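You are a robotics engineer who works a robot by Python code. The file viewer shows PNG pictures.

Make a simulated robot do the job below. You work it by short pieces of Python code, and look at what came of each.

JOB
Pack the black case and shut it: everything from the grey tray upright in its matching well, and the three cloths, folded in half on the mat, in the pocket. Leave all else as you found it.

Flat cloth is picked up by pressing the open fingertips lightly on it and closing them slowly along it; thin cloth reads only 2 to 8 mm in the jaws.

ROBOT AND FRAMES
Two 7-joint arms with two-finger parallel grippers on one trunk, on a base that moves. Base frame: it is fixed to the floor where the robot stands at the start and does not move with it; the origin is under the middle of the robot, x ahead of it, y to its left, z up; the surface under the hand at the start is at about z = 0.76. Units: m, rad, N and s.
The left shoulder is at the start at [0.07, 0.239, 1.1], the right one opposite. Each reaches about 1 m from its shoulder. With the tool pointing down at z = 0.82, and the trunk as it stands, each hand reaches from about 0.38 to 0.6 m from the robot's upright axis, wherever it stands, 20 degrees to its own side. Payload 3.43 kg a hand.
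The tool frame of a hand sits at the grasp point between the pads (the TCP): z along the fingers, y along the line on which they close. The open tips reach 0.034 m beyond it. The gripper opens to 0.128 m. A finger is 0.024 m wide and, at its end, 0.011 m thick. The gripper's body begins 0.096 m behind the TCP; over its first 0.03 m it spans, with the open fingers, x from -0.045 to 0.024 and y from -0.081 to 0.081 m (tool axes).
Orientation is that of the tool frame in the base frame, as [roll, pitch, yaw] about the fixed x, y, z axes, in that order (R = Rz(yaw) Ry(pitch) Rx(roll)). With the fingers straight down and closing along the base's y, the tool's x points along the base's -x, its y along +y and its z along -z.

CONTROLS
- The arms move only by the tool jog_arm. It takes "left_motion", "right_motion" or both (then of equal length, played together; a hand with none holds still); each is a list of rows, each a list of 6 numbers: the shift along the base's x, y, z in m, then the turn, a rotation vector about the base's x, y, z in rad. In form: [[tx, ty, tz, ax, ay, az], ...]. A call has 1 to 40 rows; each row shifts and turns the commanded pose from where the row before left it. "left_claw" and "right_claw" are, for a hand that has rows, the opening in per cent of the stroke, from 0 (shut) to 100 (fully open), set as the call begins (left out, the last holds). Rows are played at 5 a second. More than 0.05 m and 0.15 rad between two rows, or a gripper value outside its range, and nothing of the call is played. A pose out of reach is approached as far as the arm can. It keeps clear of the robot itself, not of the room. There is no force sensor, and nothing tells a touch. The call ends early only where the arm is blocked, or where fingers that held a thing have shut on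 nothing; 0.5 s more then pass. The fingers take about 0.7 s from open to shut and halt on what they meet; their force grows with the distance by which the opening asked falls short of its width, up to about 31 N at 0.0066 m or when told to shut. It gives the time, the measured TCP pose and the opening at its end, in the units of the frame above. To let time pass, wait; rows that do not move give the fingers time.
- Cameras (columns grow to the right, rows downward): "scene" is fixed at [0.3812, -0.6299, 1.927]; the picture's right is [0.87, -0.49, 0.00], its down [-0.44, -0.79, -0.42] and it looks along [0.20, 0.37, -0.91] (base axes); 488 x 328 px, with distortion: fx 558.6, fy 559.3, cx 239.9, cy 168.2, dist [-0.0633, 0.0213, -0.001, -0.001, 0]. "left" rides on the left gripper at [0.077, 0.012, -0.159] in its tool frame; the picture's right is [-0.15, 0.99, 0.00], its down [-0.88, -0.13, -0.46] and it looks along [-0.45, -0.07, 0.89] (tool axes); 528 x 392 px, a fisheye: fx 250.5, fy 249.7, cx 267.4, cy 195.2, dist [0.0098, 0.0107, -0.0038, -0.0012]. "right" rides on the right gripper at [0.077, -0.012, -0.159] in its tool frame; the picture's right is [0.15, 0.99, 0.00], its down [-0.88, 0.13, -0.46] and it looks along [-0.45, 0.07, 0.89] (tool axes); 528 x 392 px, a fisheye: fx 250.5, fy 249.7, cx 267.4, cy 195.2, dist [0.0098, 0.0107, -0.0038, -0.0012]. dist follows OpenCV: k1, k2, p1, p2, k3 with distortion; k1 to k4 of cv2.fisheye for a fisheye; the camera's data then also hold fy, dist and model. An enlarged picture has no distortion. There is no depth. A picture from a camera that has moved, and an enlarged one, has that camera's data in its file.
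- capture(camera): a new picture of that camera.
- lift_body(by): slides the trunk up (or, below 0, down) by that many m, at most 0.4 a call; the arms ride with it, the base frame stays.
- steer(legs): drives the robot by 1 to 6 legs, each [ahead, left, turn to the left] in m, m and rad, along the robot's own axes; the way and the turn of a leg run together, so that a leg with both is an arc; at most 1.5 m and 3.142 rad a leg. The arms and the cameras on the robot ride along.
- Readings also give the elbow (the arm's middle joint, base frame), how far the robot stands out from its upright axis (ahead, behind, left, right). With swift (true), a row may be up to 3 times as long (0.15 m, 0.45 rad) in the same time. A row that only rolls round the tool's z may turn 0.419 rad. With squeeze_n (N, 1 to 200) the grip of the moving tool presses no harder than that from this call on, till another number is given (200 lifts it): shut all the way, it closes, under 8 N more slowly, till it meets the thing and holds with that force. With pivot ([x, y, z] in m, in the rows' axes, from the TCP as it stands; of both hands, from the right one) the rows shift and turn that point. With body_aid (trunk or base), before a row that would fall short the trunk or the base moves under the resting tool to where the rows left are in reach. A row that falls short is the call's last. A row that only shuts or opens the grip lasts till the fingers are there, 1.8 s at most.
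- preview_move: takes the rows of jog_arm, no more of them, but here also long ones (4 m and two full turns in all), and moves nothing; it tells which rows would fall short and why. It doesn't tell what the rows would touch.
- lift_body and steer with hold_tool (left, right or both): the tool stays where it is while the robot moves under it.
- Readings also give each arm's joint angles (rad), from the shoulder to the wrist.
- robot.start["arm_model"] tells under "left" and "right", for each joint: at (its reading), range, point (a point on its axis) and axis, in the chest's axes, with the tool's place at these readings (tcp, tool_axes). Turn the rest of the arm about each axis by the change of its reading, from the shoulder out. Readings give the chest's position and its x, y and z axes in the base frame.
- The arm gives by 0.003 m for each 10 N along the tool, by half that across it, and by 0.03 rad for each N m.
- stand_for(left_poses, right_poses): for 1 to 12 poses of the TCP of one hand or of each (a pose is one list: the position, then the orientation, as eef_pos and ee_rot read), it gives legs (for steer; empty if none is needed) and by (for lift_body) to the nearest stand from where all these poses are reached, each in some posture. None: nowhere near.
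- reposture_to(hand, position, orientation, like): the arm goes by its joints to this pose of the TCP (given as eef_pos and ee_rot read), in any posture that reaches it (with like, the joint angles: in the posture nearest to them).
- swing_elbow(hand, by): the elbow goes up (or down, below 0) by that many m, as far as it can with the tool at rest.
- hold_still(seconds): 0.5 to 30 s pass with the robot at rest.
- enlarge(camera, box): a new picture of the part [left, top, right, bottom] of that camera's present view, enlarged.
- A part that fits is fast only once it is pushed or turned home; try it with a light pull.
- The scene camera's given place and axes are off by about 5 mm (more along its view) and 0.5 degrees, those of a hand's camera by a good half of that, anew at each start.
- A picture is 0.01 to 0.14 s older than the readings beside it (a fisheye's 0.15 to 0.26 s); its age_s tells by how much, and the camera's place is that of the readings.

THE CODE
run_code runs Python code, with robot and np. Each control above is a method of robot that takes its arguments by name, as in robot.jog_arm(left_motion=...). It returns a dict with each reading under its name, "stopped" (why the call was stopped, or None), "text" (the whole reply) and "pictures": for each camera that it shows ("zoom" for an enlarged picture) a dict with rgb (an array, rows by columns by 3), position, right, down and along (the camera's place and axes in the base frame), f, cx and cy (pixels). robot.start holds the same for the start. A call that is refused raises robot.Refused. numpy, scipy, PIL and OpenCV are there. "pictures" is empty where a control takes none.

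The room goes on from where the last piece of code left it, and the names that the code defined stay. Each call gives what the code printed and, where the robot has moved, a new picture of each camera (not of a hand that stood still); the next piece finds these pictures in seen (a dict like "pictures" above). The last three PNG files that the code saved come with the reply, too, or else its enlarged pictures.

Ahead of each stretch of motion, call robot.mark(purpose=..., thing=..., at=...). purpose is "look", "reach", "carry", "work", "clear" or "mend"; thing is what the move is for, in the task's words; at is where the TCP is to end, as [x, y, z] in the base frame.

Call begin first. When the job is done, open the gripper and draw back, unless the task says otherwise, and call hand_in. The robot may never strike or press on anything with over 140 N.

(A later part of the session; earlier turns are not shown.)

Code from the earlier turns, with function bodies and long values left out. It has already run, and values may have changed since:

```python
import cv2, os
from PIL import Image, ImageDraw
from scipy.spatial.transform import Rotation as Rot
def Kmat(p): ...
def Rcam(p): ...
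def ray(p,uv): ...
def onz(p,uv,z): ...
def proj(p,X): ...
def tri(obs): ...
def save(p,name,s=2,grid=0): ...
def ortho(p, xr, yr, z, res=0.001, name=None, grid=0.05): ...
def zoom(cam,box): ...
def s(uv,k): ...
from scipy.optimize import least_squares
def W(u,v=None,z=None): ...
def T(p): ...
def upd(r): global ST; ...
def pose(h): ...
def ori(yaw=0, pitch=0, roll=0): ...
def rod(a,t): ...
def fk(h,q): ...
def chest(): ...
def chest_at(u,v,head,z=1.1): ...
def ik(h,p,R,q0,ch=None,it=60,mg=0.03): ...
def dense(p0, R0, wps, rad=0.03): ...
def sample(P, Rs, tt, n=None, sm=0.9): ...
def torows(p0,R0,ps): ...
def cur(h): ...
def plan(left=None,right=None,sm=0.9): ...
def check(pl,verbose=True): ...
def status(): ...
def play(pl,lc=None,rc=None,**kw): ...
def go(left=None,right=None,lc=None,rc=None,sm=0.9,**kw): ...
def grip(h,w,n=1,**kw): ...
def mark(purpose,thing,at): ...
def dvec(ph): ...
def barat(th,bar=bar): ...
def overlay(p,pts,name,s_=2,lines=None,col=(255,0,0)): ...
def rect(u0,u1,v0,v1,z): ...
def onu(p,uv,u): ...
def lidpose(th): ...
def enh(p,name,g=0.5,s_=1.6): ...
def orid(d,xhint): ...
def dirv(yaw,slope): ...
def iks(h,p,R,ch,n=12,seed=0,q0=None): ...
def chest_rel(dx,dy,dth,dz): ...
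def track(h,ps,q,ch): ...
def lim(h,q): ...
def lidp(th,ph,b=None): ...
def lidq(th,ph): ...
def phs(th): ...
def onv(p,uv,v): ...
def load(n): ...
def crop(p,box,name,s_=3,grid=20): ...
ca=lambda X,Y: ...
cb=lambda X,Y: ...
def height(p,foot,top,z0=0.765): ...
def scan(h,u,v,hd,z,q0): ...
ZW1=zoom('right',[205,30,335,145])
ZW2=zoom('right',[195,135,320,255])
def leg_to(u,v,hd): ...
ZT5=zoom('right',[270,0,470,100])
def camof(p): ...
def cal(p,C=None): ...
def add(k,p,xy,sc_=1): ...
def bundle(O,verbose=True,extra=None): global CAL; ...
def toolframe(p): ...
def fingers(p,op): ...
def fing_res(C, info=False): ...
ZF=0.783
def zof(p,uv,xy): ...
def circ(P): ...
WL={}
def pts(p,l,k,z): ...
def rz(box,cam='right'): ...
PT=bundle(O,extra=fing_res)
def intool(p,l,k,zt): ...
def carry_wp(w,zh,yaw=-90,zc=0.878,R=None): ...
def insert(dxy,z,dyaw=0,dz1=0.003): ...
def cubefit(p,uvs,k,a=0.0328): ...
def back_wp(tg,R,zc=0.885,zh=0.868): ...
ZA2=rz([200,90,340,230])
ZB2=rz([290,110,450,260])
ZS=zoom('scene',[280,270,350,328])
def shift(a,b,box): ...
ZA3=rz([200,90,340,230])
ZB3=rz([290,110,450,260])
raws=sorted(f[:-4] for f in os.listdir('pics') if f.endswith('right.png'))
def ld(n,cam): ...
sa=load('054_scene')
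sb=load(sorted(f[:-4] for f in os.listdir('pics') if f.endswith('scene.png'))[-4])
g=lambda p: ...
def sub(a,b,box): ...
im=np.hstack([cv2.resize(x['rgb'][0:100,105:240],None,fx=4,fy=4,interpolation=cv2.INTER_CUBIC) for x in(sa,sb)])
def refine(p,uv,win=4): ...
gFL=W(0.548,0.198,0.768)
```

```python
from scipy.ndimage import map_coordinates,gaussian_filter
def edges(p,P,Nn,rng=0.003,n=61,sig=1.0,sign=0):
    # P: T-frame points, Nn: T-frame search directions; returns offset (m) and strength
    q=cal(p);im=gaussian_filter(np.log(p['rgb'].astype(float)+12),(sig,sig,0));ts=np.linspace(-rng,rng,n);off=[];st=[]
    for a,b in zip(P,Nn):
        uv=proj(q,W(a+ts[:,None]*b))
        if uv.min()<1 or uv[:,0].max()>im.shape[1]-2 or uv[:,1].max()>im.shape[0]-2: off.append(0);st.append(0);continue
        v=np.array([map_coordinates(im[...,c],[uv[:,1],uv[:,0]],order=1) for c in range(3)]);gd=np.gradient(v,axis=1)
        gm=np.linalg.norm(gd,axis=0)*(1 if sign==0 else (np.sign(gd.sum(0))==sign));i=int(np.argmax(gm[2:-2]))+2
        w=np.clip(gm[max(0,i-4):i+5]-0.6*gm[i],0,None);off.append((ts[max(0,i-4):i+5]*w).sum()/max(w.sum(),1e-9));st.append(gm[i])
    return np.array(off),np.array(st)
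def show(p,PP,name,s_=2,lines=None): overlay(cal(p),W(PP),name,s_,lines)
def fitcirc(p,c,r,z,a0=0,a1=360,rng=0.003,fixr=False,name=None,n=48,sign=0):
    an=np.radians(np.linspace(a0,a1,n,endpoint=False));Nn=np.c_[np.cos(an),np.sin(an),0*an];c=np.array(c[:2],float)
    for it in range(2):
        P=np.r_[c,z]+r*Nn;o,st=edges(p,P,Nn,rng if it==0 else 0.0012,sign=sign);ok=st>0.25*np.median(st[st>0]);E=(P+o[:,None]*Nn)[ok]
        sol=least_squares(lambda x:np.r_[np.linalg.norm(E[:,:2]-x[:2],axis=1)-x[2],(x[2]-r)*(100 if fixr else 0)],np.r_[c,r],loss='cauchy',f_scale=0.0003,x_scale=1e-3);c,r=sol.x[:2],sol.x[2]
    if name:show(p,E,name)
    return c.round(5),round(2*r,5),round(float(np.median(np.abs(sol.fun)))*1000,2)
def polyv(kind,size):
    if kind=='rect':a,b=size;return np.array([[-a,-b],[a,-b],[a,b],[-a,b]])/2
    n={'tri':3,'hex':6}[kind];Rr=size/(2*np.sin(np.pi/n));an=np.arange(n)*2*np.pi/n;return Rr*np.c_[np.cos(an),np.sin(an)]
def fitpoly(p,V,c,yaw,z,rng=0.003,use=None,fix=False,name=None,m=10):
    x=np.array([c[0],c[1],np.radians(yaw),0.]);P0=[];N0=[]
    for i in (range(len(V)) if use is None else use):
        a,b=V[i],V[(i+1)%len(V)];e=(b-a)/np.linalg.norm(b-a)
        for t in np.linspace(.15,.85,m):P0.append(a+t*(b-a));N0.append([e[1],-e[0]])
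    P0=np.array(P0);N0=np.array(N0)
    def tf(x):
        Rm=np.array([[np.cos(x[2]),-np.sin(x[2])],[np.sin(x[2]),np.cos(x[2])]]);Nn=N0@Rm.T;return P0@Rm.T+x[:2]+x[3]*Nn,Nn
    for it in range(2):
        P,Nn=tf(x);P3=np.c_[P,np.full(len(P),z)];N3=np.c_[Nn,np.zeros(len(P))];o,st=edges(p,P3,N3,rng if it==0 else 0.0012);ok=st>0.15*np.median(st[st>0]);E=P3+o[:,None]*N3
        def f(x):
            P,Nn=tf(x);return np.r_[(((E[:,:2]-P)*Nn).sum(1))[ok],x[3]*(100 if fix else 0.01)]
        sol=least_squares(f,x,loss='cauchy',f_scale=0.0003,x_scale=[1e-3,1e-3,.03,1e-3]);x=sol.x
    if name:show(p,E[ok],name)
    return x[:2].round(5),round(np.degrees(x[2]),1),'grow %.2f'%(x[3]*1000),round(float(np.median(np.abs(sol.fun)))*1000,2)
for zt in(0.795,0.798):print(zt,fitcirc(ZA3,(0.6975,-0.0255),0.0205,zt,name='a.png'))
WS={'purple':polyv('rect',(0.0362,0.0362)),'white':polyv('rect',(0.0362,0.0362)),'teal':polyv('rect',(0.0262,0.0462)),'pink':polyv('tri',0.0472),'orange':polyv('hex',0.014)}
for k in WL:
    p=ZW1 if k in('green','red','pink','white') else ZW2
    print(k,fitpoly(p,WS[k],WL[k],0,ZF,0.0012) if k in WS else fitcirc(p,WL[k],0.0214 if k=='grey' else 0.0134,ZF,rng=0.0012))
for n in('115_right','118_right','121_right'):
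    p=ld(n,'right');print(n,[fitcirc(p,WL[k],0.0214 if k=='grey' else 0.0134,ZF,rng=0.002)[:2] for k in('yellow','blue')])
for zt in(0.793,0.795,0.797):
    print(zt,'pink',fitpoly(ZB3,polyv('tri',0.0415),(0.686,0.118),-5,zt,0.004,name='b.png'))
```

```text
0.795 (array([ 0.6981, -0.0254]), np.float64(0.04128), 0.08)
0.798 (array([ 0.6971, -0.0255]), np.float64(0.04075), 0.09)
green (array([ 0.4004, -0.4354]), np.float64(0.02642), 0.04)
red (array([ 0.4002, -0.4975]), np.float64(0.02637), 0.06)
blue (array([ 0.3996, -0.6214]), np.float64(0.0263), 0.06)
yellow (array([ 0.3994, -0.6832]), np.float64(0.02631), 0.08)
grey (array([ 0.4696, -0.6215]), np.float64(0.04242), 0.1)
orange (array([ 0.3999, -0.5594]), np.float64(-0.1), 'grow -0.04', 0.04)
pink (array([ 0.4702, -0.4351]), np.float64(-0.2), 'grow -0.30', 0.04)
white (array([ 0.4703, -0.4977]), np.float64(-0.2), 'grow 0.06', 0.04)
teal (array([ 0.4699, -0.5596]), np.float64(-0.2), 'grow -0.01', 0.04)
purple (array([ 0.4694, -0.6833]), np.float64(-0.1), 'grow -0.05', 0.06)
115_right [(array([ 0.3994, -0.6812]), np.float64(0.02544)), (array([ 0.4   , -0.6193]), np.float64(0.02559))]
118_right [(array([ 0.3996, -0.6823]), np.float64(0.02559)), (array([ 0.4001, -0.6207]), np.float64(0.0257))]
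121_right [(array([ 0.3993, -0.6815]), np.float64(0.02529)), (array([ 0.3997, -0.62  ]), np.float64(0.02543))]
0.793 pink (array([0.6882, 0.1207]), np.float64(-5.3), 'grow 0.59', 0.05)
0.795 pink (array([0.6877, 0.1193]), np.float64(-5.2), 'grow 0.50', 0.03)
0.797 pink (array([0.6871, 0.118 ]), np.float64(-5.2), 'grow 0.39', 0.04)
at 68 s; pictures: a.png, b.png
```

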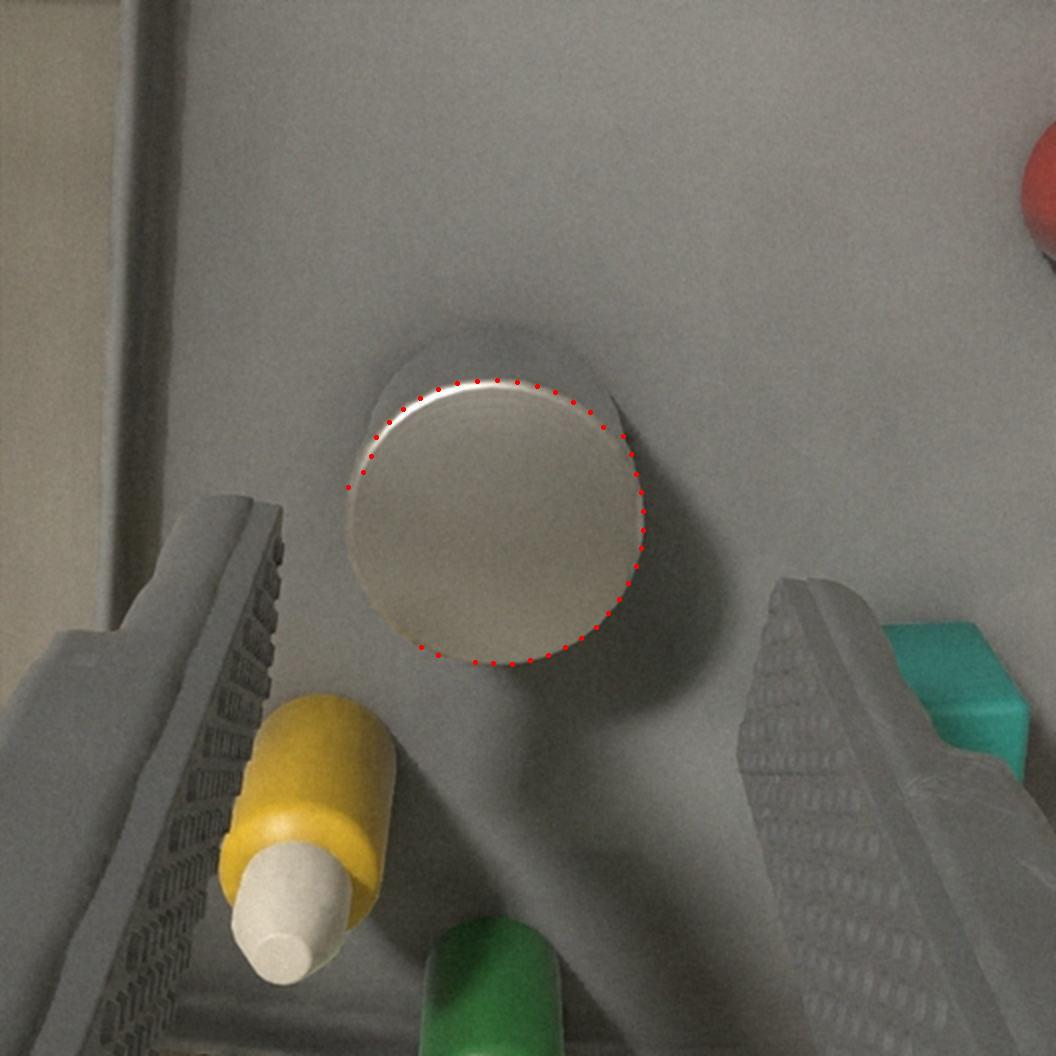

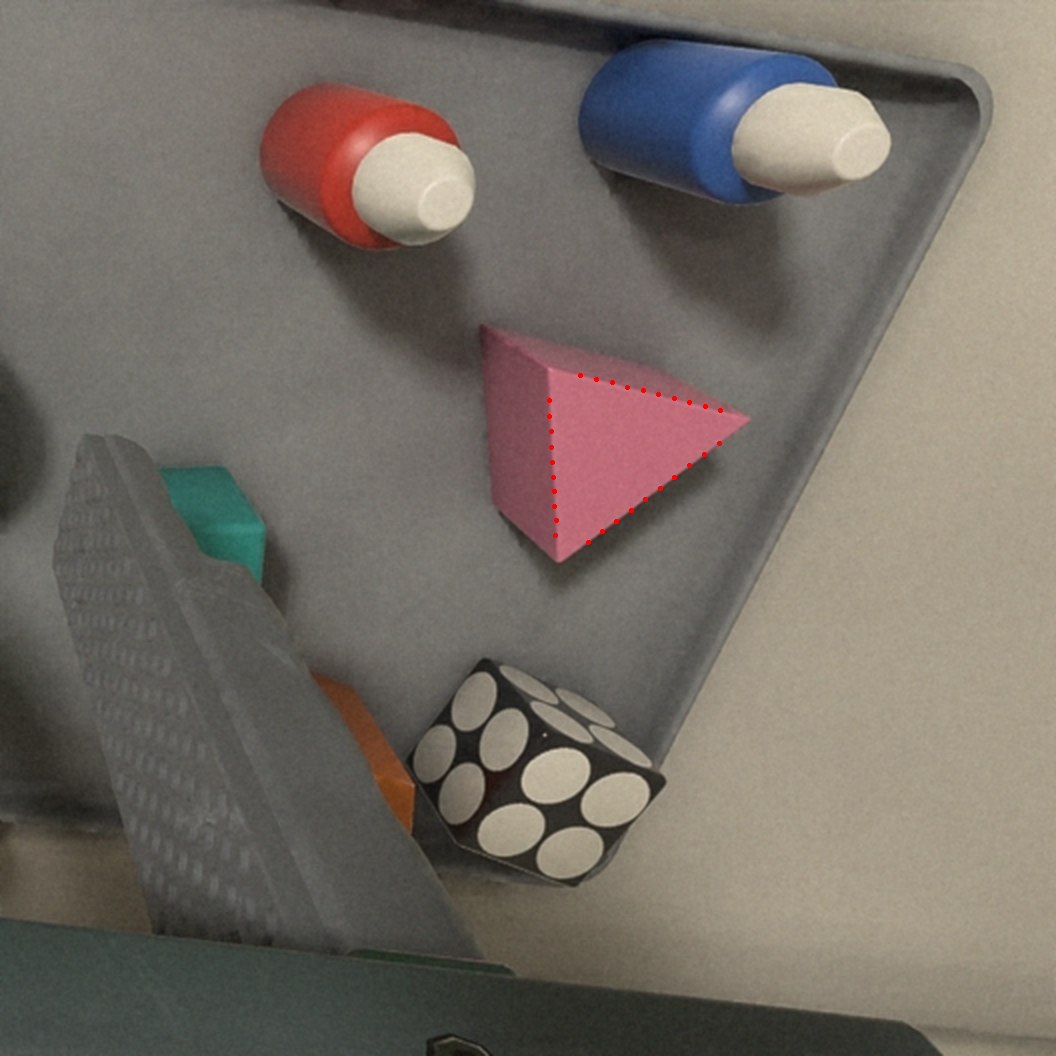

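```python
def settle(pl,n=2): return {h:ps+[ps[-1]]*n for h,ps in pl.items()}
WL={'green':(0.4004,-0.4354),'red':(0.4002,-0.4975),'orange':(0.3999,-0.5594),'blue':(0.3996,-0.6214),'yellow':(0.3994,-0.6832),'pink':(0.4704,-0.4355),'white':(0.4703,-0.4977),'teal':(0.4699,-0.5596),'grey':(0.4696,-0.6215),'purple':(0.4694,-0.6833)}
WL={k:np.array(v) for k,v in WL.items()}
r=go(right=[(W(0.6975,-0.0254,0.852),ori(0),0.02),(W(0.6975,-0.0254,0.8197),ori(0),0.025)])
r=grip('right',0,squeeze_n=15);status();G0=pose('right')
ZG=rz([215,110,325,220])
mark('carry','grey cylinder',W(*WL['grey'],0.821))
r=play(settle(plan(right=carry_wp(WL['grey']+[0,0.0005],0.8425))));status()
ZP=rz([215,110,325,220]);ZP2=rz([160,0,340,200]);save(ZG,'a.png',1.6,50);save(ZP,'b.png',2,50)
```

```text
left T [0.5361 0.3264 0.8721] open 0.0 elbow [0.361 0.577 1.259] q [ 2.35  0.98 -2.55  2.26  1.72 -1.1   1.04] dev  
right T [ 0.6981 -0.0256  0.8193] open 0.04 elbow [ 0.548 -0.331  1.04 ] q [ 1.42  0.25 -1.46  1.52 -1.72  1.64 -1.92] dev [ 0.6 -0.2 -0.4] 0.003
t 70.0 base [0.0754 0.0032] head -2.2 chest z 1.0989 stopped None
left T [0.5361 0.3248 0.8726] open 0.0 elbow [0.362 0.577 1.259] q [ 2.35  0.98 -2.55  2.26  1.72 -1.09  1.04] dev  
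right T [ 0.4693 -0.6206  0.8425] open 0.04 elbow [ 0.133 -0.669  1.104] q [ 1.24  1.61 -1.31  1.89 -1.58  1.5  -1.33] dev [-0.3  0.4 -0. ] 0.003
t 74.7 base [0.0754 0.0032] head -2.2 chest z 1.1002 stopped None
at 75 s; pictures: scene, right, a.png, b.png
```

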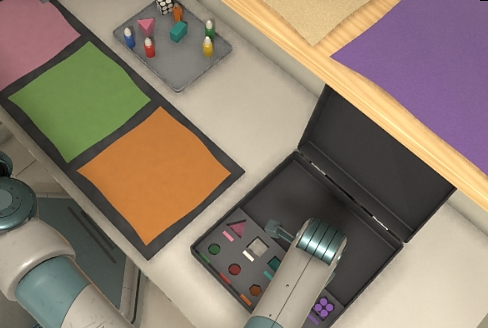

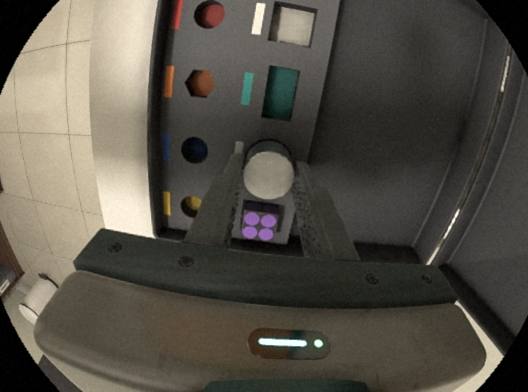

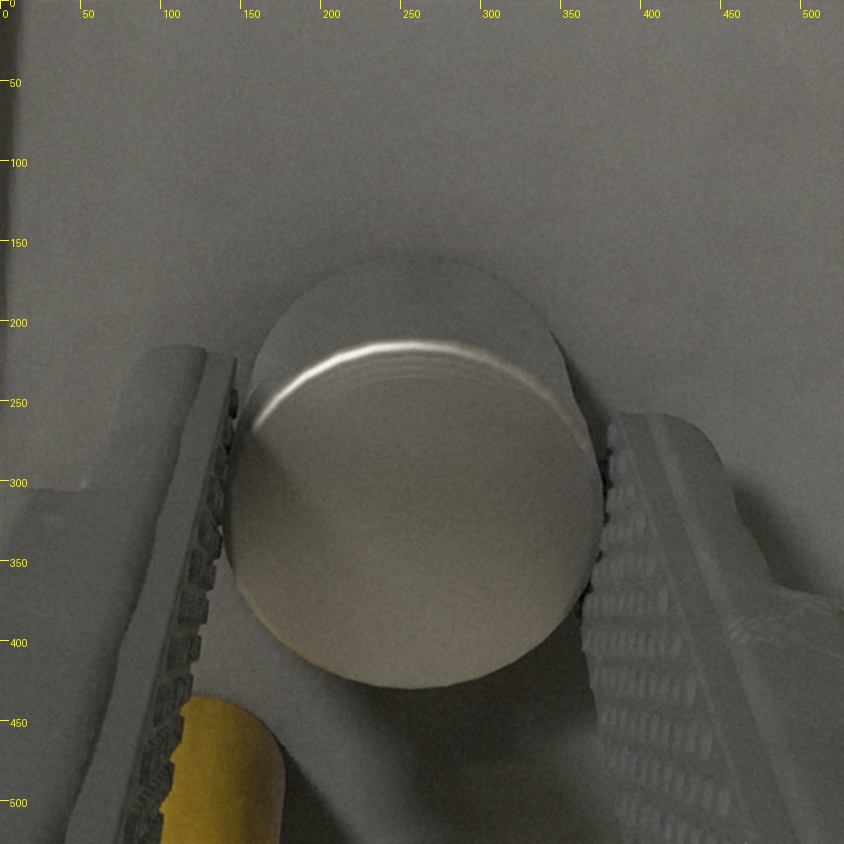

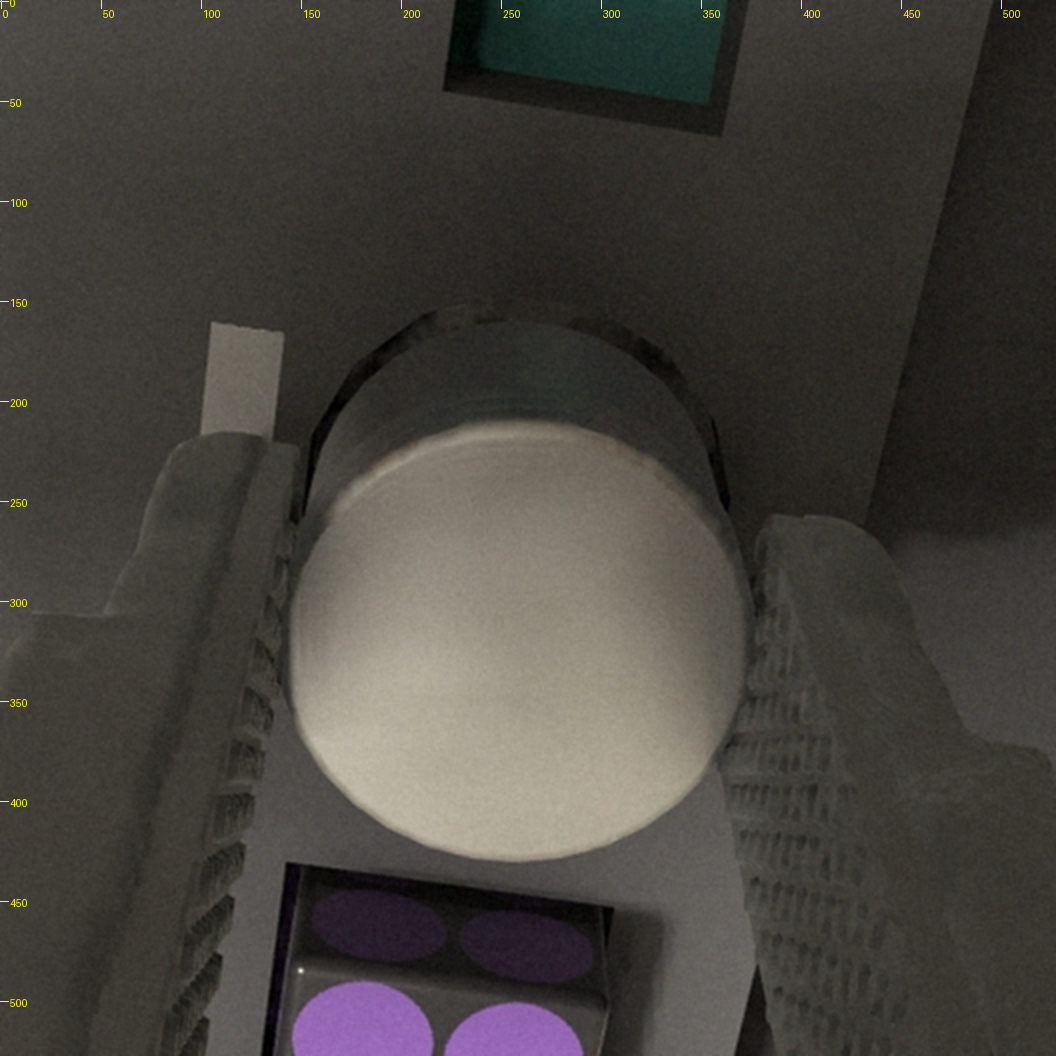

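```python
tz=toolframe(ZP)[0][2];print(T(toolframe(ZP)[0]))
for dz in(0.0223,0.0203):print('top',dz,fitcirc(ZP,(0.4695,-0.621),0.0203,tz-dz,rng=0.002,name='a.png'))
print('bottom',fitcirc(ZP,(0.4695,-0.621),0.02,tz-0.0543,20,160,rng=0.0012,fixr=True,name='b.png'))
print('bottom pts',circ(pts(ZP,[(515,320),(600,336),(680,392),(420,345),(345,408)],2,tz-0.0543)),pts(ZP,[(515,320)],2,tz-0.0543))
print('well arc',circ(pts(ZP,[(435,310),(360,368),(313,440),(600,314),(672,358),(716,425),(730,500),(301,515)],2,ZF)))
print('teal edge',pts(ZP,[(443,91),(722,137)],2,ZF).mean(0)+[0,-0.062+0.0231,0],'purple edge',pts(ZP,[(286,861),(614,908)],2,ZF).mean(0)+[0,0.062-0.0181,0])
for k in('teal','white','orange'):print(k,fitpoly(ZP2,WS[k],WL[k]+[0,.001],0,ZF,0.002))
print('blue',fitcirc(ZP2,WL['blue'],0.0132,ZF,rng=0.002))
```

```text
[ 0.4701 -0.6205  0.8422]
top 0.0223 (array([ 0.4704, -0.6205]), np.float64(0.04133), 0.13)
top 0.0203 (array([ 0.4702, -0.6197]), np.float64(0.04088), 0.12)
bottom (array([ 0.4701, -0.6201]), np.float64(0.04), 0.06)
bottom pts (array([ 0.4707, -0.6208]), np.float64(0.020830662142471222)) [ 0.4671 -0.6003  0.7879]
well arc (array([ 0.4705, -0.6207]), np.float64(0.021684647339733062))
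teal edge [ 0.4706 -0.6203  0.783 ] purple edge [ 0.4701 -0.6207  0.783 ]
teal (array([ 0.4706, -0.5578]), np.float64(-0.2), 'grow 0.12', 0.07)
white (array([ 0.4698, -0.4946]), np.float64(-0.3), 'grow -0.83', 0.12)
orange (array([ 0.4001, -0.5576]), np.float64(-0.3), 'grow 0.04', 0.07)
blue (array([ 0.3998, -0.62  ]), np.float64(0.02644), 0.1)
at 75 s; pictures: a.png, b.png
```

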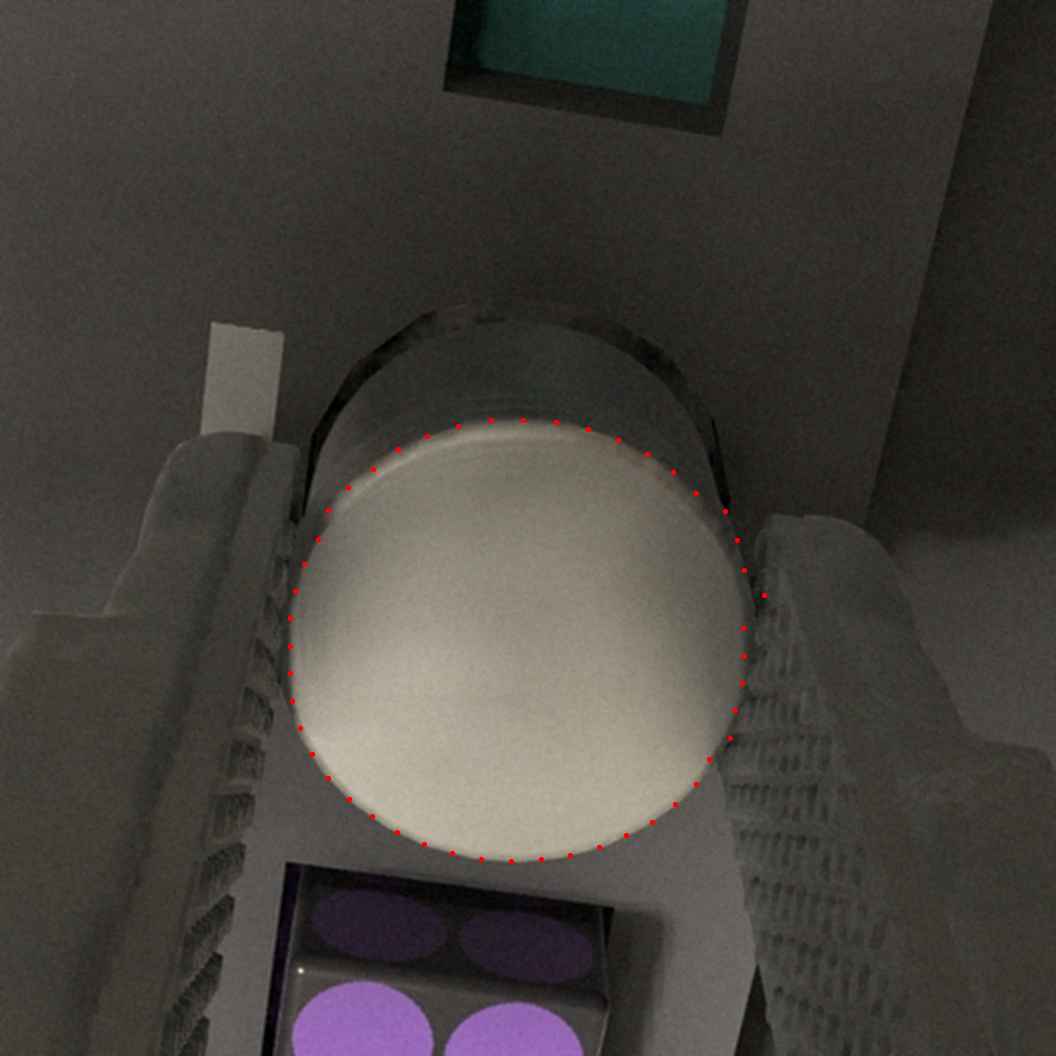

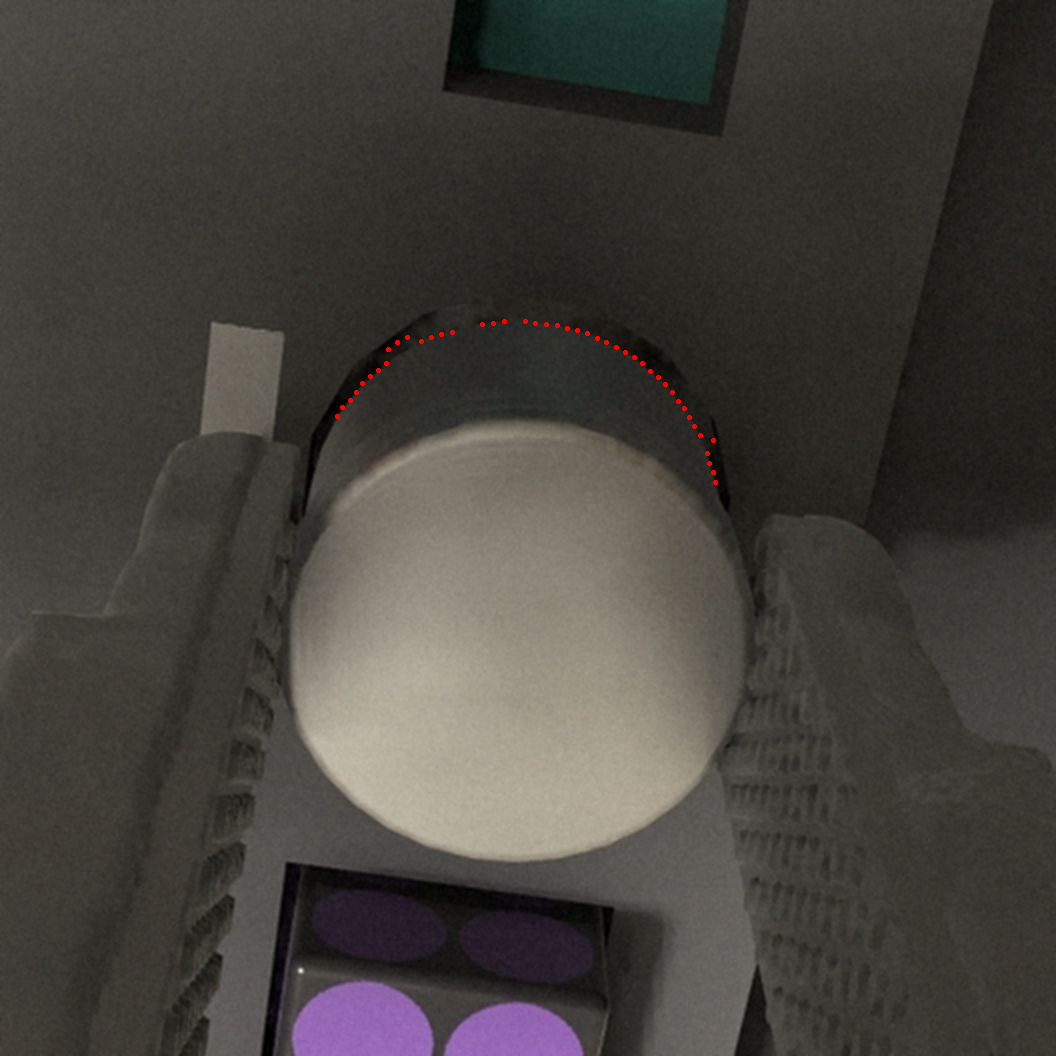

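```python
def insert(dxy,z,dyaw=0):
    p,R=cur('right');t=T(p);R2_=Rot.from_euler('z',np.radians(dyaw))*R
    wp=[(W(t[0]+dxy[0],t[1]+dxy[1],t[2]-0.001),R2_,0.002)] if np.hypot(*dxy)>0.0004 or abs(dyaw)>0.5 else []
    r=go(right=wp+[(W(t[0]+dxy[0],t[1]+dxy[1],z),R2_,0.008)],sm=0.6);status();return r
insert((0.0001,-0.0001),0.8208)
ZP=rz([215,110,325,220]);save(ZP,'a.png',1.3,50)
```

```text
left T [0.536  0.3244 0.8726] open 0.0 elbow [0.363 0.576 1.259] q [ 2.35  0.98 -2.55  2.26  1.72 -1.09  1.04] dev  
right T [ 0.4697 -0.6247  0.8258] open 0.04 elbow [ 0.134 -0.67   1.102] q [ 1.22  1.61 -1.33  1.89 -1.61  1.45 -1.32] dev [ 0.  -3.6  5. ] 0.018
t 75.8 base [0.0755 0.003 ] head -2.2 chest z 1.1003 stopped None
at 76 s; pictures: scene, right, a.png
```

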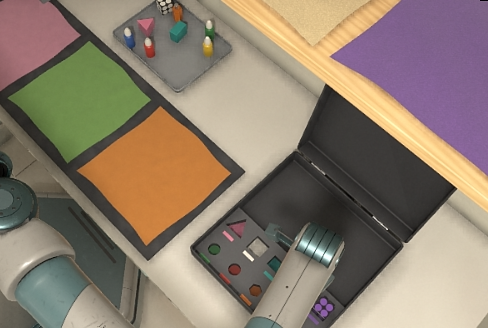

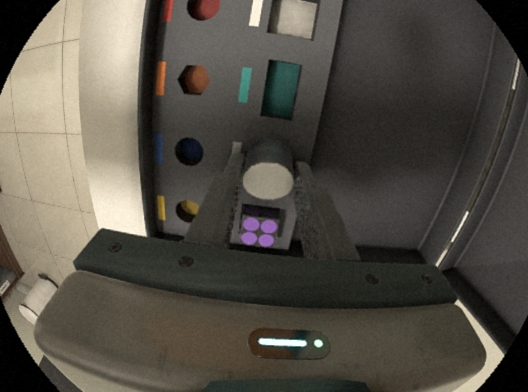

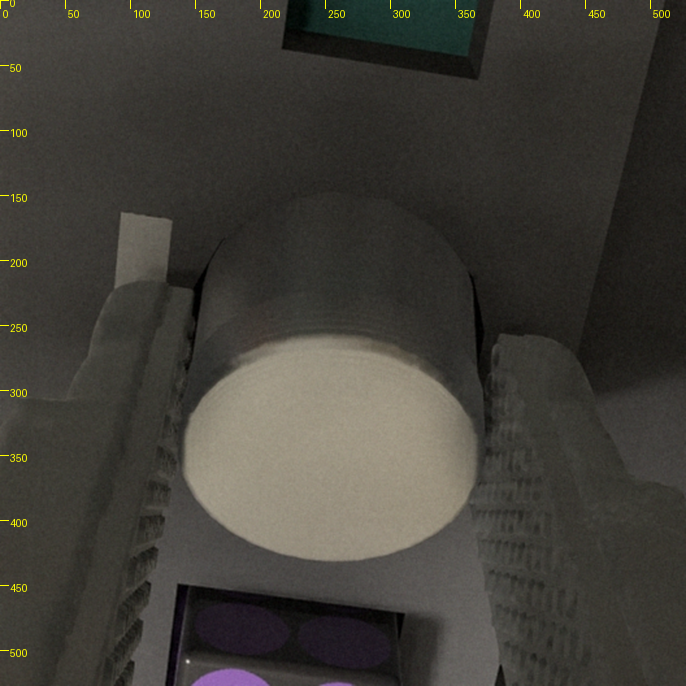

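```python
zs_=sorted(f[:-4] for f in os.listdir('pics') if f.endswith('zoom.png'));print(zs_[-5:])
ZPh=ld(zs_[-3],'right');ZPh2=ld(zs_[-2],'right');ZP2=rz([160,0,340,200])
for zf in(0.779,0.783,0.787):
    a=pts(ZPh,[(443,91),(722,137)],2,zf).mean(0);b=pts(ZPh,[(286,861),(614,908)],2,zf).mean(0)
    a2=pts(ZP,[(282,48),(479,79)],1.3,zf).mean(0);b2=pts(ZP,[(177,584),(405,613)],1.3,zf).mean(0)
    a0=pts(ZW2,[(662,379),(818,402)],2,zf).mean(0);b0=pts(ZW2,[(562,786),(756,808)],2,zf).mean(0)
    print(zf,'far',a0[:2],b0[:2],round(a0[1]-b0[1],5),'hover',a[:2],b[:2],round(a[1]-b[1],5),'now',a2[:2],b2[:2],round(a2[1]-b2[1],5))
    for p in(ZW2,ZPh2,ZP2):
        o=fitpoly(p,WS['orange'],WL['orange']+[0,.001],0,zf,0.003)[0];t=fitpoly(p,WS['teal'],WL['teal']+[0,.001],0,zf,0.003)[0];bl=fitcirc(p,WL['blue'],0.0132,zf,rng=0.003)[0]
        print('    ',o,t,bl,(t-o)[0].round(5),(o-bl)[1].round(5))
save(ZP,'a.png',2,50);save(ZP2,'b.png',2,50)
```

```text
['132_zoom', '136_zoom', '138_zoom', '139_zoom', '142_zoom']
0.779 far [ 0.4705 -0.5844] [ 0.47   -0.6681] 0.08369 hover [ 0.4708 -0.582 ] [ 0.4703 -0.6668] 0.08476 now [ 0.4707 -0.5825] [ 0.4702 -0.6671] 0.08456
     [ 0.3996 -0.5608] [ 0.4704 -0.561 ] [ 0.3993 -0.6236] 0.07087 0.06277
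     [ 0.399  -0.5578] [ 0.4708 -0.5581] [ 0.3988 -0.6214] 0.07175 0.06358
     [ 0.3993 -0.5586] [ 0.4707 -0.5589] [ 0.399  -0.6219] 0.07143 0.06329
0.783 far [ 0.4699 -0.5827] [ 0.4695 -0.6653] 0.08262 hover [ 0.4706 -0.5814] [ 0.4701 -0.6646] 0.08324 now [ 0.4704 -0.5818] [ 0.47   -0.6647] 0.08292
     [ 0.3999 -0.5594] [ 0.4699 -0.5596] [ 0.3996 -0.6214] 0.06998 0.06197
     [ 0.4001 -0.5576] [ 0.4706 -0.5578] [ 0.3998 -0.62  ] 0.07049 0.0624
     [ 0.4004 -0.5583] [ 0.4704 -0.5586] [ 0.4001 -0.6204] 0.07004 0.06205
0.787 far [ 0.4694 -0.581 ] [ 0.469  -0.6626] 0.08156 hover [ 0.4703 -0.5807] [ 0.4699 -0.6624] 0.08172 now [ 0.4701 -0.581 ] [ 0.4697 -0.6623] 0.08127
     [ 0.4003 -0.558 ] [ 0.4694 -0.5582] [ 0.4    -0.6192] 0.0691 0.06117
     [ 0.4011 -0.5574] [ 0.4703 -0.5576] [ 0.4009 -0.6187] 0.06919 0.06129
     [ 0.4015 -0.5581] [ 0.4702 -0.5584] [ 0.4012 -0.6189] 0.06862 0.0608
at 76 s; pictures: a.png, b.png
```

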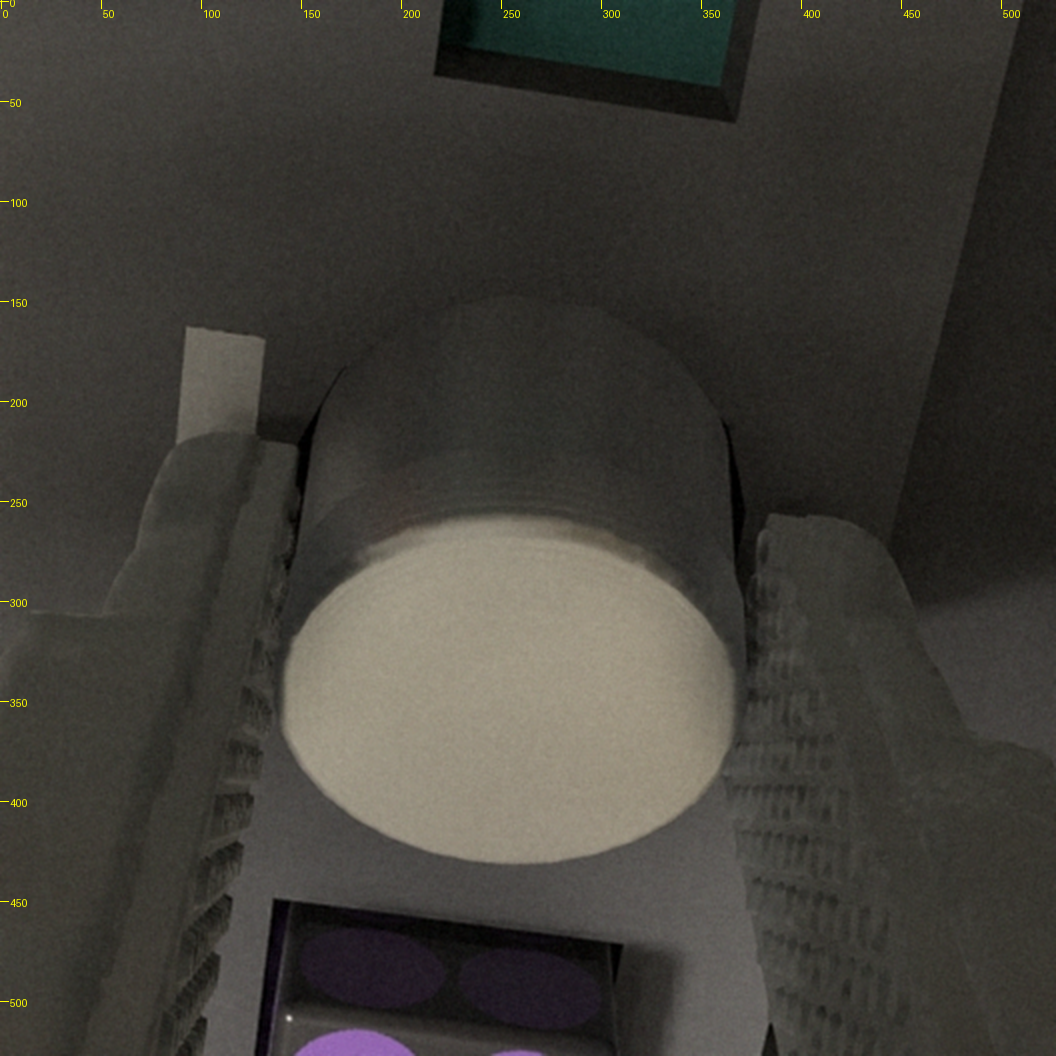

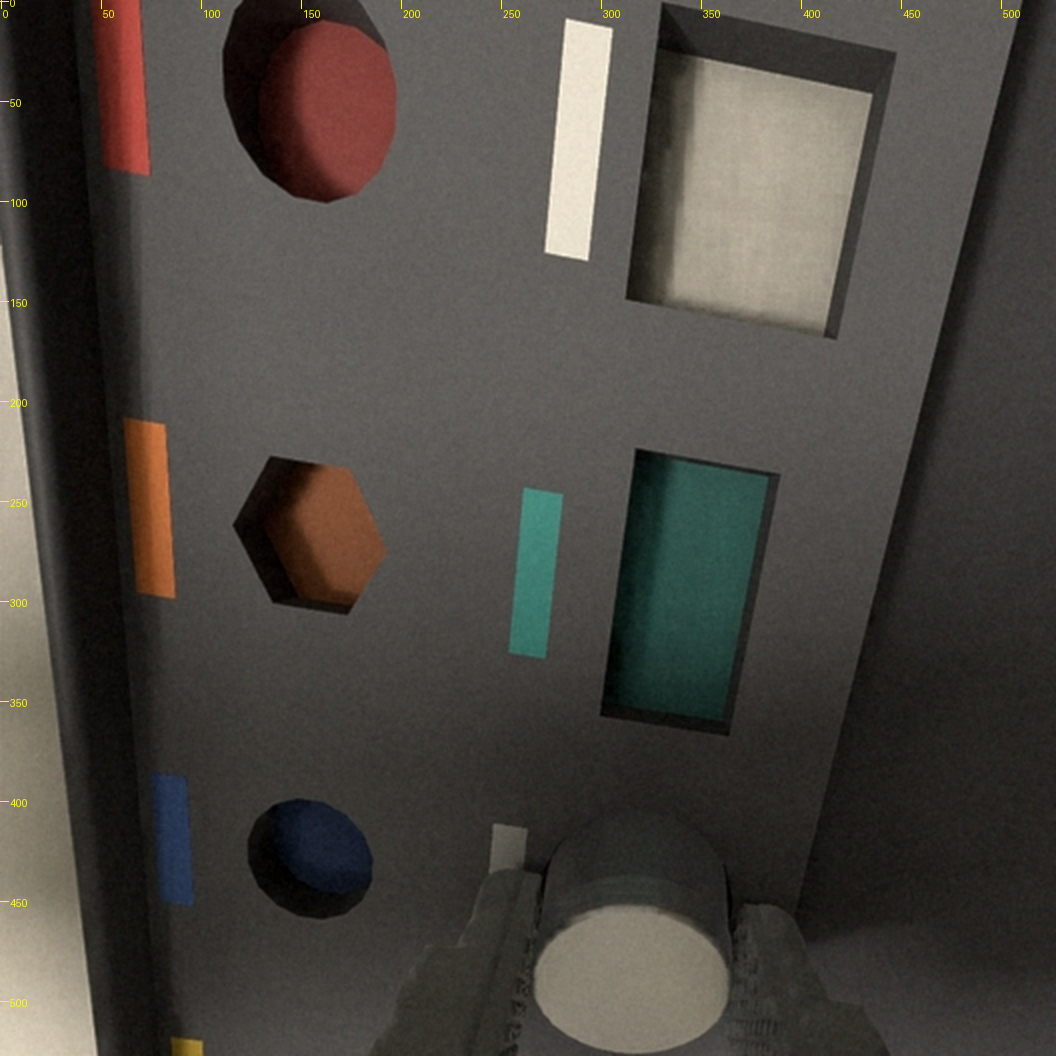

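```python
def cylfit(p,top,bot,k,d,x0,h=None):
    tp,tR=toolframe(p);q=cal(p);o=tR.T@(q['position']-tp)
    dt=ray(q,[s(a,k) for a in top])@tR;db=ray(q,[s(a,k) for a in bot])@tR
    def f(x):
        ax=Rot.from_rotvec([x[3],x[4],0]).apply([0,0,1.]);out=[]
        for D,c in((dt,x[:3]),(db,x[:3]+ax*(x[5] if h is None else h))):
            P=o+D*(((c-o)@ax)/(D@ax))[:,None];out.append(np.linalg.norm(P-c,axis=1)-d/2)
        return np.r_[np.concatenate(out),x[3]*0.02,(x[5]-0.032)*0.01]*1000
    sol=least_squares(f,x0);x=sol.x;Rr=Rot.from_rotvec([x[3],x[4],0]);hh=x[5] if h is None else h;cb_=x[:3]+Rr.apply([0,0,hh])
    print('d',d,'top',x[:3],'tilt',np.degrees(x[3:5]).round(1),'h %.4f'%hh,'rms %.2f'%np.sqrt((sol.fun**2).mean()),'bottom',T(tp+tR@cb_),'+v foot',T(tp+tR@(cb_+Rr.apply([d/2,0,0]))));return x
for d in(0.040,0.0405,0.041,0.0415):
    cylfit(ZPh,[(290,645),(750,635),(511,861),(523,420),(349,487),(696,493),(350,798),(675,804)],[(510,321),(600,338),(680,400),(430,338),(345,408),(715,480)],2,d,[0,0,0.022,0,0,0.032])
    cylfit(ZP,[(281,710),(737,705),(510,863),(520,515),(335,585),(685,582),(345,812),(675,815)],[(520,296),(400,330),(640,325),(345,368),(700,385)],2,d,[0,0,0.015,0,0.3,0.032])
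```

```text
d 0.04 top [0.0015 0.0001 0.0189] tilt [ 0.  -1.9] h 0.0354 rms 0.18 bottom [ 0.4703 -0.6202  0.7879] +v foot [ 0.4702 -0.6002  0.7872]
d 0.04 top [-0.0046  0.0003  0.0212] tilt [ 0.9 16.9] h 0.0341 rms 0.28 bottom [ 0.4706 -0.6201  0.7714] +v foot [ 0.4707 -0.6008  0.7769]
d 0.0405 top [0.0005 0.0003 0.0211] tilt [ 0.  -1.9] h 0.0359 rms 0.18 bottom [ 0.4704 -0.6211  0.7852] +v foot [ 0.4704 -0.6009  0.7845]
d 0.0405 top [-0.0056  0.0004  0.0234] tilt [ 0.9 17. ] h 0.0345 rms 0.28 bottom [ 0.4708 -0.621   0.7687] +v foot [ 0.4708 -0.6015  0.7744]
d 0.041 top [-0.0004  0.0004  0.0233] tilt [ 0.  -1.9] h 0.0363 rms 0.18 bottom [ 0.4706 -0.6221  0.7825] +v foot [ 0.4706 -0.6016  0.7818]
d 0.041 top [-0.0067  0.0006  0.0257] tilt [ 0.9 17. ] h 0.0349 rms 0.29 bottom [ 0.4709 -0.6219  0.7661] +v foot [ 0.471  -0.6022  0.7718]
d 0.0415 top [-0.0014  0.0006  0.0256] tilt [ 0.  -1.9] h 0.0368 rms 0.19 bottom [ 0.4707 -0.623   0.7798] +v foot [ 0.4707 -0.6023  0.7792]
d 0.0415 top [-0.0077  0.0008  0.028 ] tilt [ 0.9 17. ] h 0.0354 rms 0.29 bottom [ 0.4711 -0.6228  0.7634] +v foot [ 0.4712 -0.6029  0.7692]
at 76 s; pictures: none, as the robot has not moved
```

```python
ZQ=rz([225,195,300,260]);save(ZQ,'a.png',1.5,50)
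def dots(p,z,init,r=0.0072):
    return np.array([fitcirc(p,c,r,z,rng=0.002,n=40)[0] for c in init])
def blobs(p,z,amin=800):
    im=p['rgb'].astype(float);m=((im[...,2]>1.35*im[...,1])&(im[...,0]>1.15*im[...,1])&(im[...,2]>55)).astype(np.uint8)
    n,lab,stt,cen=cv2.connectedComponentsWithStats(m);out=[]
    for i in range(1,n):
        if stt[i,4]>amin:
            cn=max(cv2.findContours((lab==i).astype(np.uint8),cv2.RETR_EXTERNAL,cv2.CHAIN_APPROX_NONE)[0],key=len)[:,0]
            P=T(onz(cal(p),cn,z));c,r_=circ(P);e=np.abs(np.linalg.norm(P[:,:2]-c,axis=1)-r_).mean()
            if e<0.0003:out.append(np.r_[c,r_])
    return np.array(out)
ZG1=ld('110_zoom','right')
for nm,p,z in(('grasp',ZG1,0.797),('well',ZQ,0.797),('well',ZQ,0.793),('scene',ZS,0.797)):
    B=blobs(p,z,300)
    if len(B)==4:
        B[:,:2]=dots(p,z,B[:,:2]);print(nm,z,B[:,:2].mean(0),'spacing',np.linalg.norm(B[:,:2]-B[:,:2].mean(0),axis=1).mean()*2**.5,'r',B[:,2].mean())
    else:print(nm,B)
```

```text
grasp [[ 0.6357 -0.0026  0.0075]]
well 0.797 [ 0.4708 -0.6858] spacing 0.016330398158204425 r 0.00750664162410665
well 0.793 [ 0.4711 -0.6888] spacing 0.016680425090963832 r 0.007667002013656108
scene 0.797 [ 0.4711 -0.6842] spacing 0.016067690410480524 r 0.00742634324859823
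at 76 s; pictures: a.png
```

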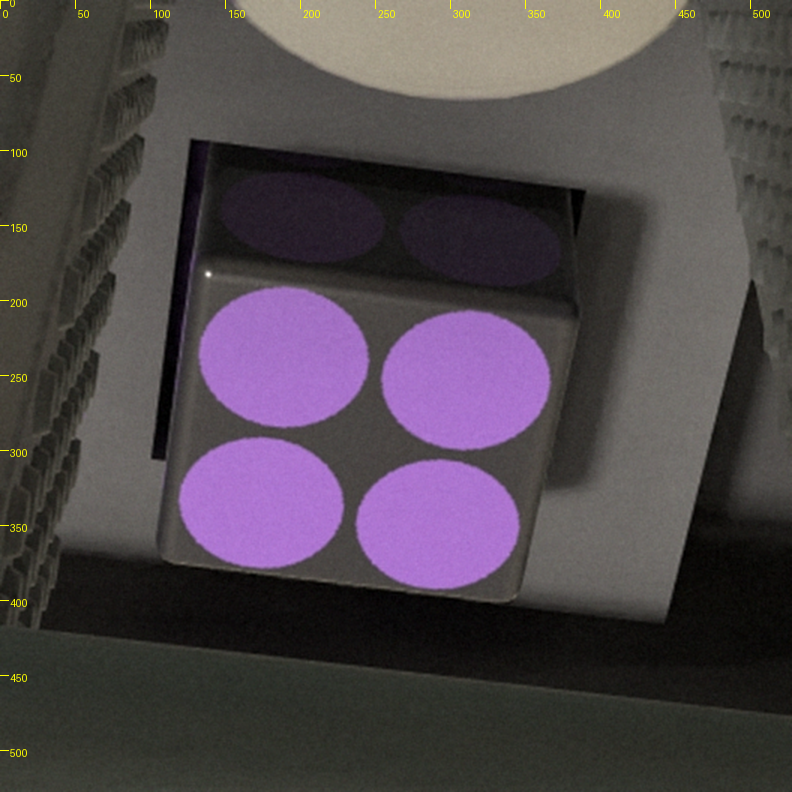

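```python
p,R=pose('right');bt=np.array([-0.0036,0.0002,0.019])+0.0337*np.array([np.sin(np.radians(17)),0,np.cos(np.radians(17))])
c=p+R.apply(bt);print(T(c))
R2_=R*Rot.from_euler('y',np.radians(-15.5))
c1=c+W(0,-0.0016,0.0005);c2=c1+[0,0,-0.0035]
mark('mend','grey cylinder',c2-R2_.apply(bt))
r=go(right=[(c1-R2_.apply(bt),R2_,0.006),(c2-R2_.apply(bt),R2_,0.003)],sm=0.6);status()
ZP=rz([215,110,325,220]);save(ZP,'a.png',1.5,50)
```

```text
[ 0.4702 -0.6193  0.7745]
left T [0.5361 0.3249 0.8727] open 0.0 elbow [0.362 0.577 1.259] q [ 2.35  0.98 -2.55  2.26  1.72 -1.09  1.04] dev  
right T [ 0.4696 -0.6116  0.822 ] open 0.0398 elbow [ 0.155 -0.669  1.093] q [ 1.19  1.56 -1.33  2.07 -1.91  1.58 -1.07] dev [-0.2  0.7 -0.4] 0.004
t 77.2 base [0.0754 0.0033] head -2.2 chest z 1.1002 stopped None
at 77 s; pictures: scene, right, a.png
```

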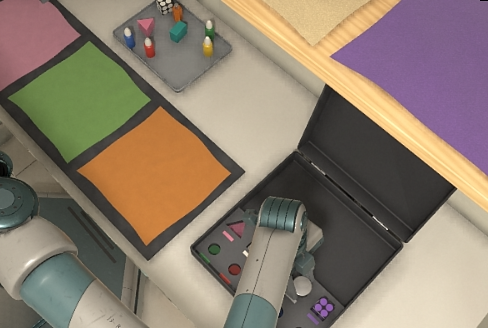

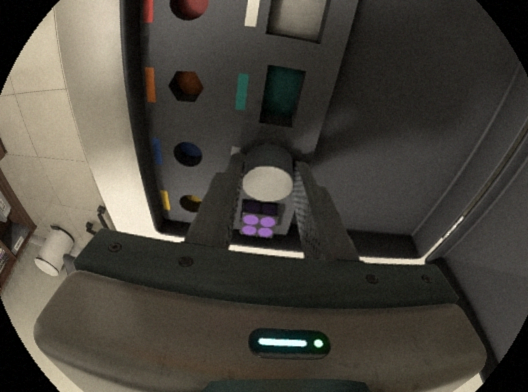

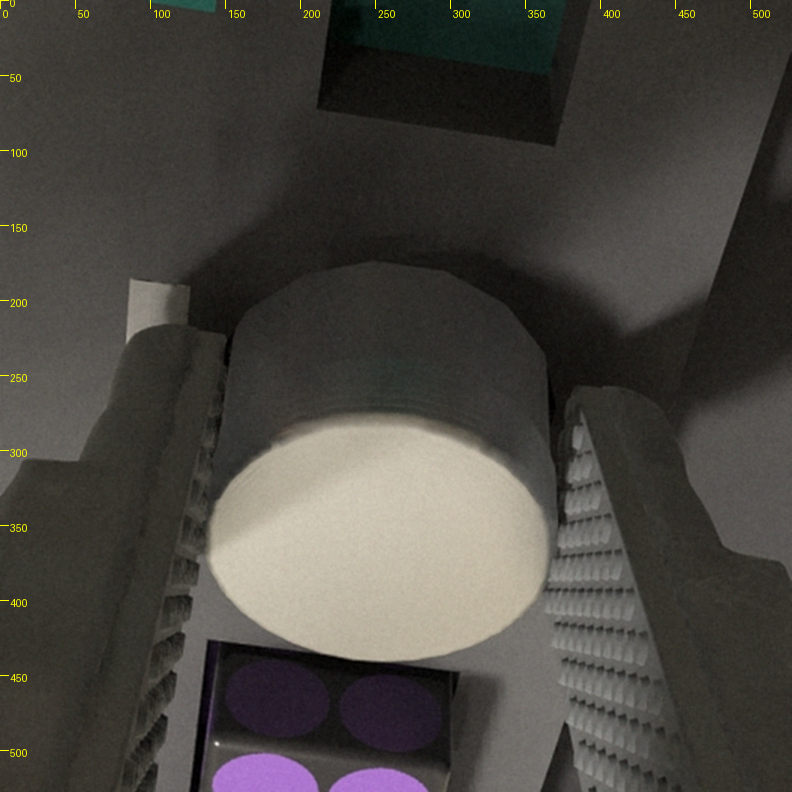

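```python
Z0=0.767
for k,p,foot,tipx in [('yellow',ZA3,[(325,695),(285,707),(365,707),(390,733),(262,735)],(286,958)),('green',ZA3,[(495,916),(455,928),(535,926),(556,955),(431,958)],None),
   ('red',ZB3,[(325,84),(290,99),(266,135),(262,165),(275,200)],(445,203)),('blue',ZB3,[(650,41),(610,62),(585,100),(581,130),(592,158)],(860,153))]:
    P=pts(p,foot,2,Z0+0.001);c,r_=circ(P)
    sol=least_squares(lambda x:np.linalg.norm(P[:,:2]-x,axis=1)-0.012,c,x_scale=1e-3);print(k,c,r_,sol.x,zof(cal(p),s(tipx,2),W(*sol.x,0)) if tipx else '')
    if tipx:print('   tip at .825',pts(p,[tipx],2,0.825))
print('shoulder',zof(cal(ZA3),s((300,805),2),W(0.7415,-0.046,0)))
print('white',pts(ZB3,[(555,775),(615,799),(511,830),(569,852)],2,0.800))
print('teal',pts(ZT5,[(524,299),(569,178),(711,223),(659,347)],2,0.80).mean(0),pts(ZA3,[(1028,706)],2,0.80),pts(ZA3,[(975,624)],2,Z0))
```

```text
yellow [ 0.7506 -0.0462] 0.011503082997456705 [ 0.7513 -0.0461] 0.8286410673300095
   tip at .825 [ 0.7536 -0.0462  0.825 ]
green [ 0.7879 -0.0127] 0.011478908639148503 [ 0.7886 -0.0126] 
red [0.6444 0.0552] 0.012529188053481325 [0.6443 0.0546] 0.8282625077159077
   tip at .825 [0.6441 0.0561 0.825 ]
blue [0.6277 0.1136] 0.012098379878229438 [0.6277 0.1135] 0.8285126860248068
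   tip at .825 [0.6277 0.1161 0.825 ]
shoulder 0.8031188532013944
white [[0.7593 0.133  0.8   ]
 [0.7634 0.1485 0.8   ]
 [0.7749 0.129  0.8   ]
 [0.7789 0.1442 0.8   ]]
teal [0.7348 0.0472 0.8   ] [0.7115 0.0538 0.8   ] [0.7118 0.0542 0.767 ]
at 77 s; pictures: none, as the robot has not moved
```

```python
mark('clear','grey cylinder',pose('right')[0]+[0,0,0.05])
r=grip('right',0.05)
def pick(name,tg,R,op,zg,sq,zc=0.895,ax=None):
    # tg: (u,v) of the thing; the pad point 0.025 beyond the TCP is put on its axis
    off=T(R.apply([0,0,0.025]));g_=np.array([tg[0]-off[0],tg[1]-off[1],zg])
    mark('reach',name,W(g_))
    wp=back_wp(g_[:2],R,zc=zc,zh=zg+0.045)+[(W(g_),R,0.025)]
    pl=plan(right=wp);pv=robot.preview_move(right_motion=torows(*cur('right'),pl['right']))['text']
    if 'every row' not in pv: print(pv);return
    r=play(pl,rc=op)
    if r['stopped']:return
    r=grip('right',0,squeeze_n=sq);status()
    global G0;G0=pose('right')
pick('yellow bottle',(0.7512,-0.0461),ori(0),0.042,0.8225,16)
ZG=rz([205,100,345,240]);save(ZG,'a.png',1.6,50)
ZS=zoom('scene',[250,250,350,328]);save(ZS,'c.png',1.5)
```

```text
left T [0.5363 0.3264 0.872 ] open 0.0 elbow [0.361 0.577 1.259] q [ 2.35  0.98 -2.55  2.27  1.72 -1.1   1.04] dev  
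right T [ 0.7512 -0.0454  0.8222] open 0.0225 elbow [ 0.551 -0.321  1.047] q [ 1.44  0.23 -1.45  1.32 -1.72  1.63 -2.1 ] dev [-0.   0.7 -0.3] 0.005
t 84.3 base [0.0754 0.0032] head -2.2 chest z 1.0987 stopped None
at 84 s; pictures: scene, right, a.png, c.png
```

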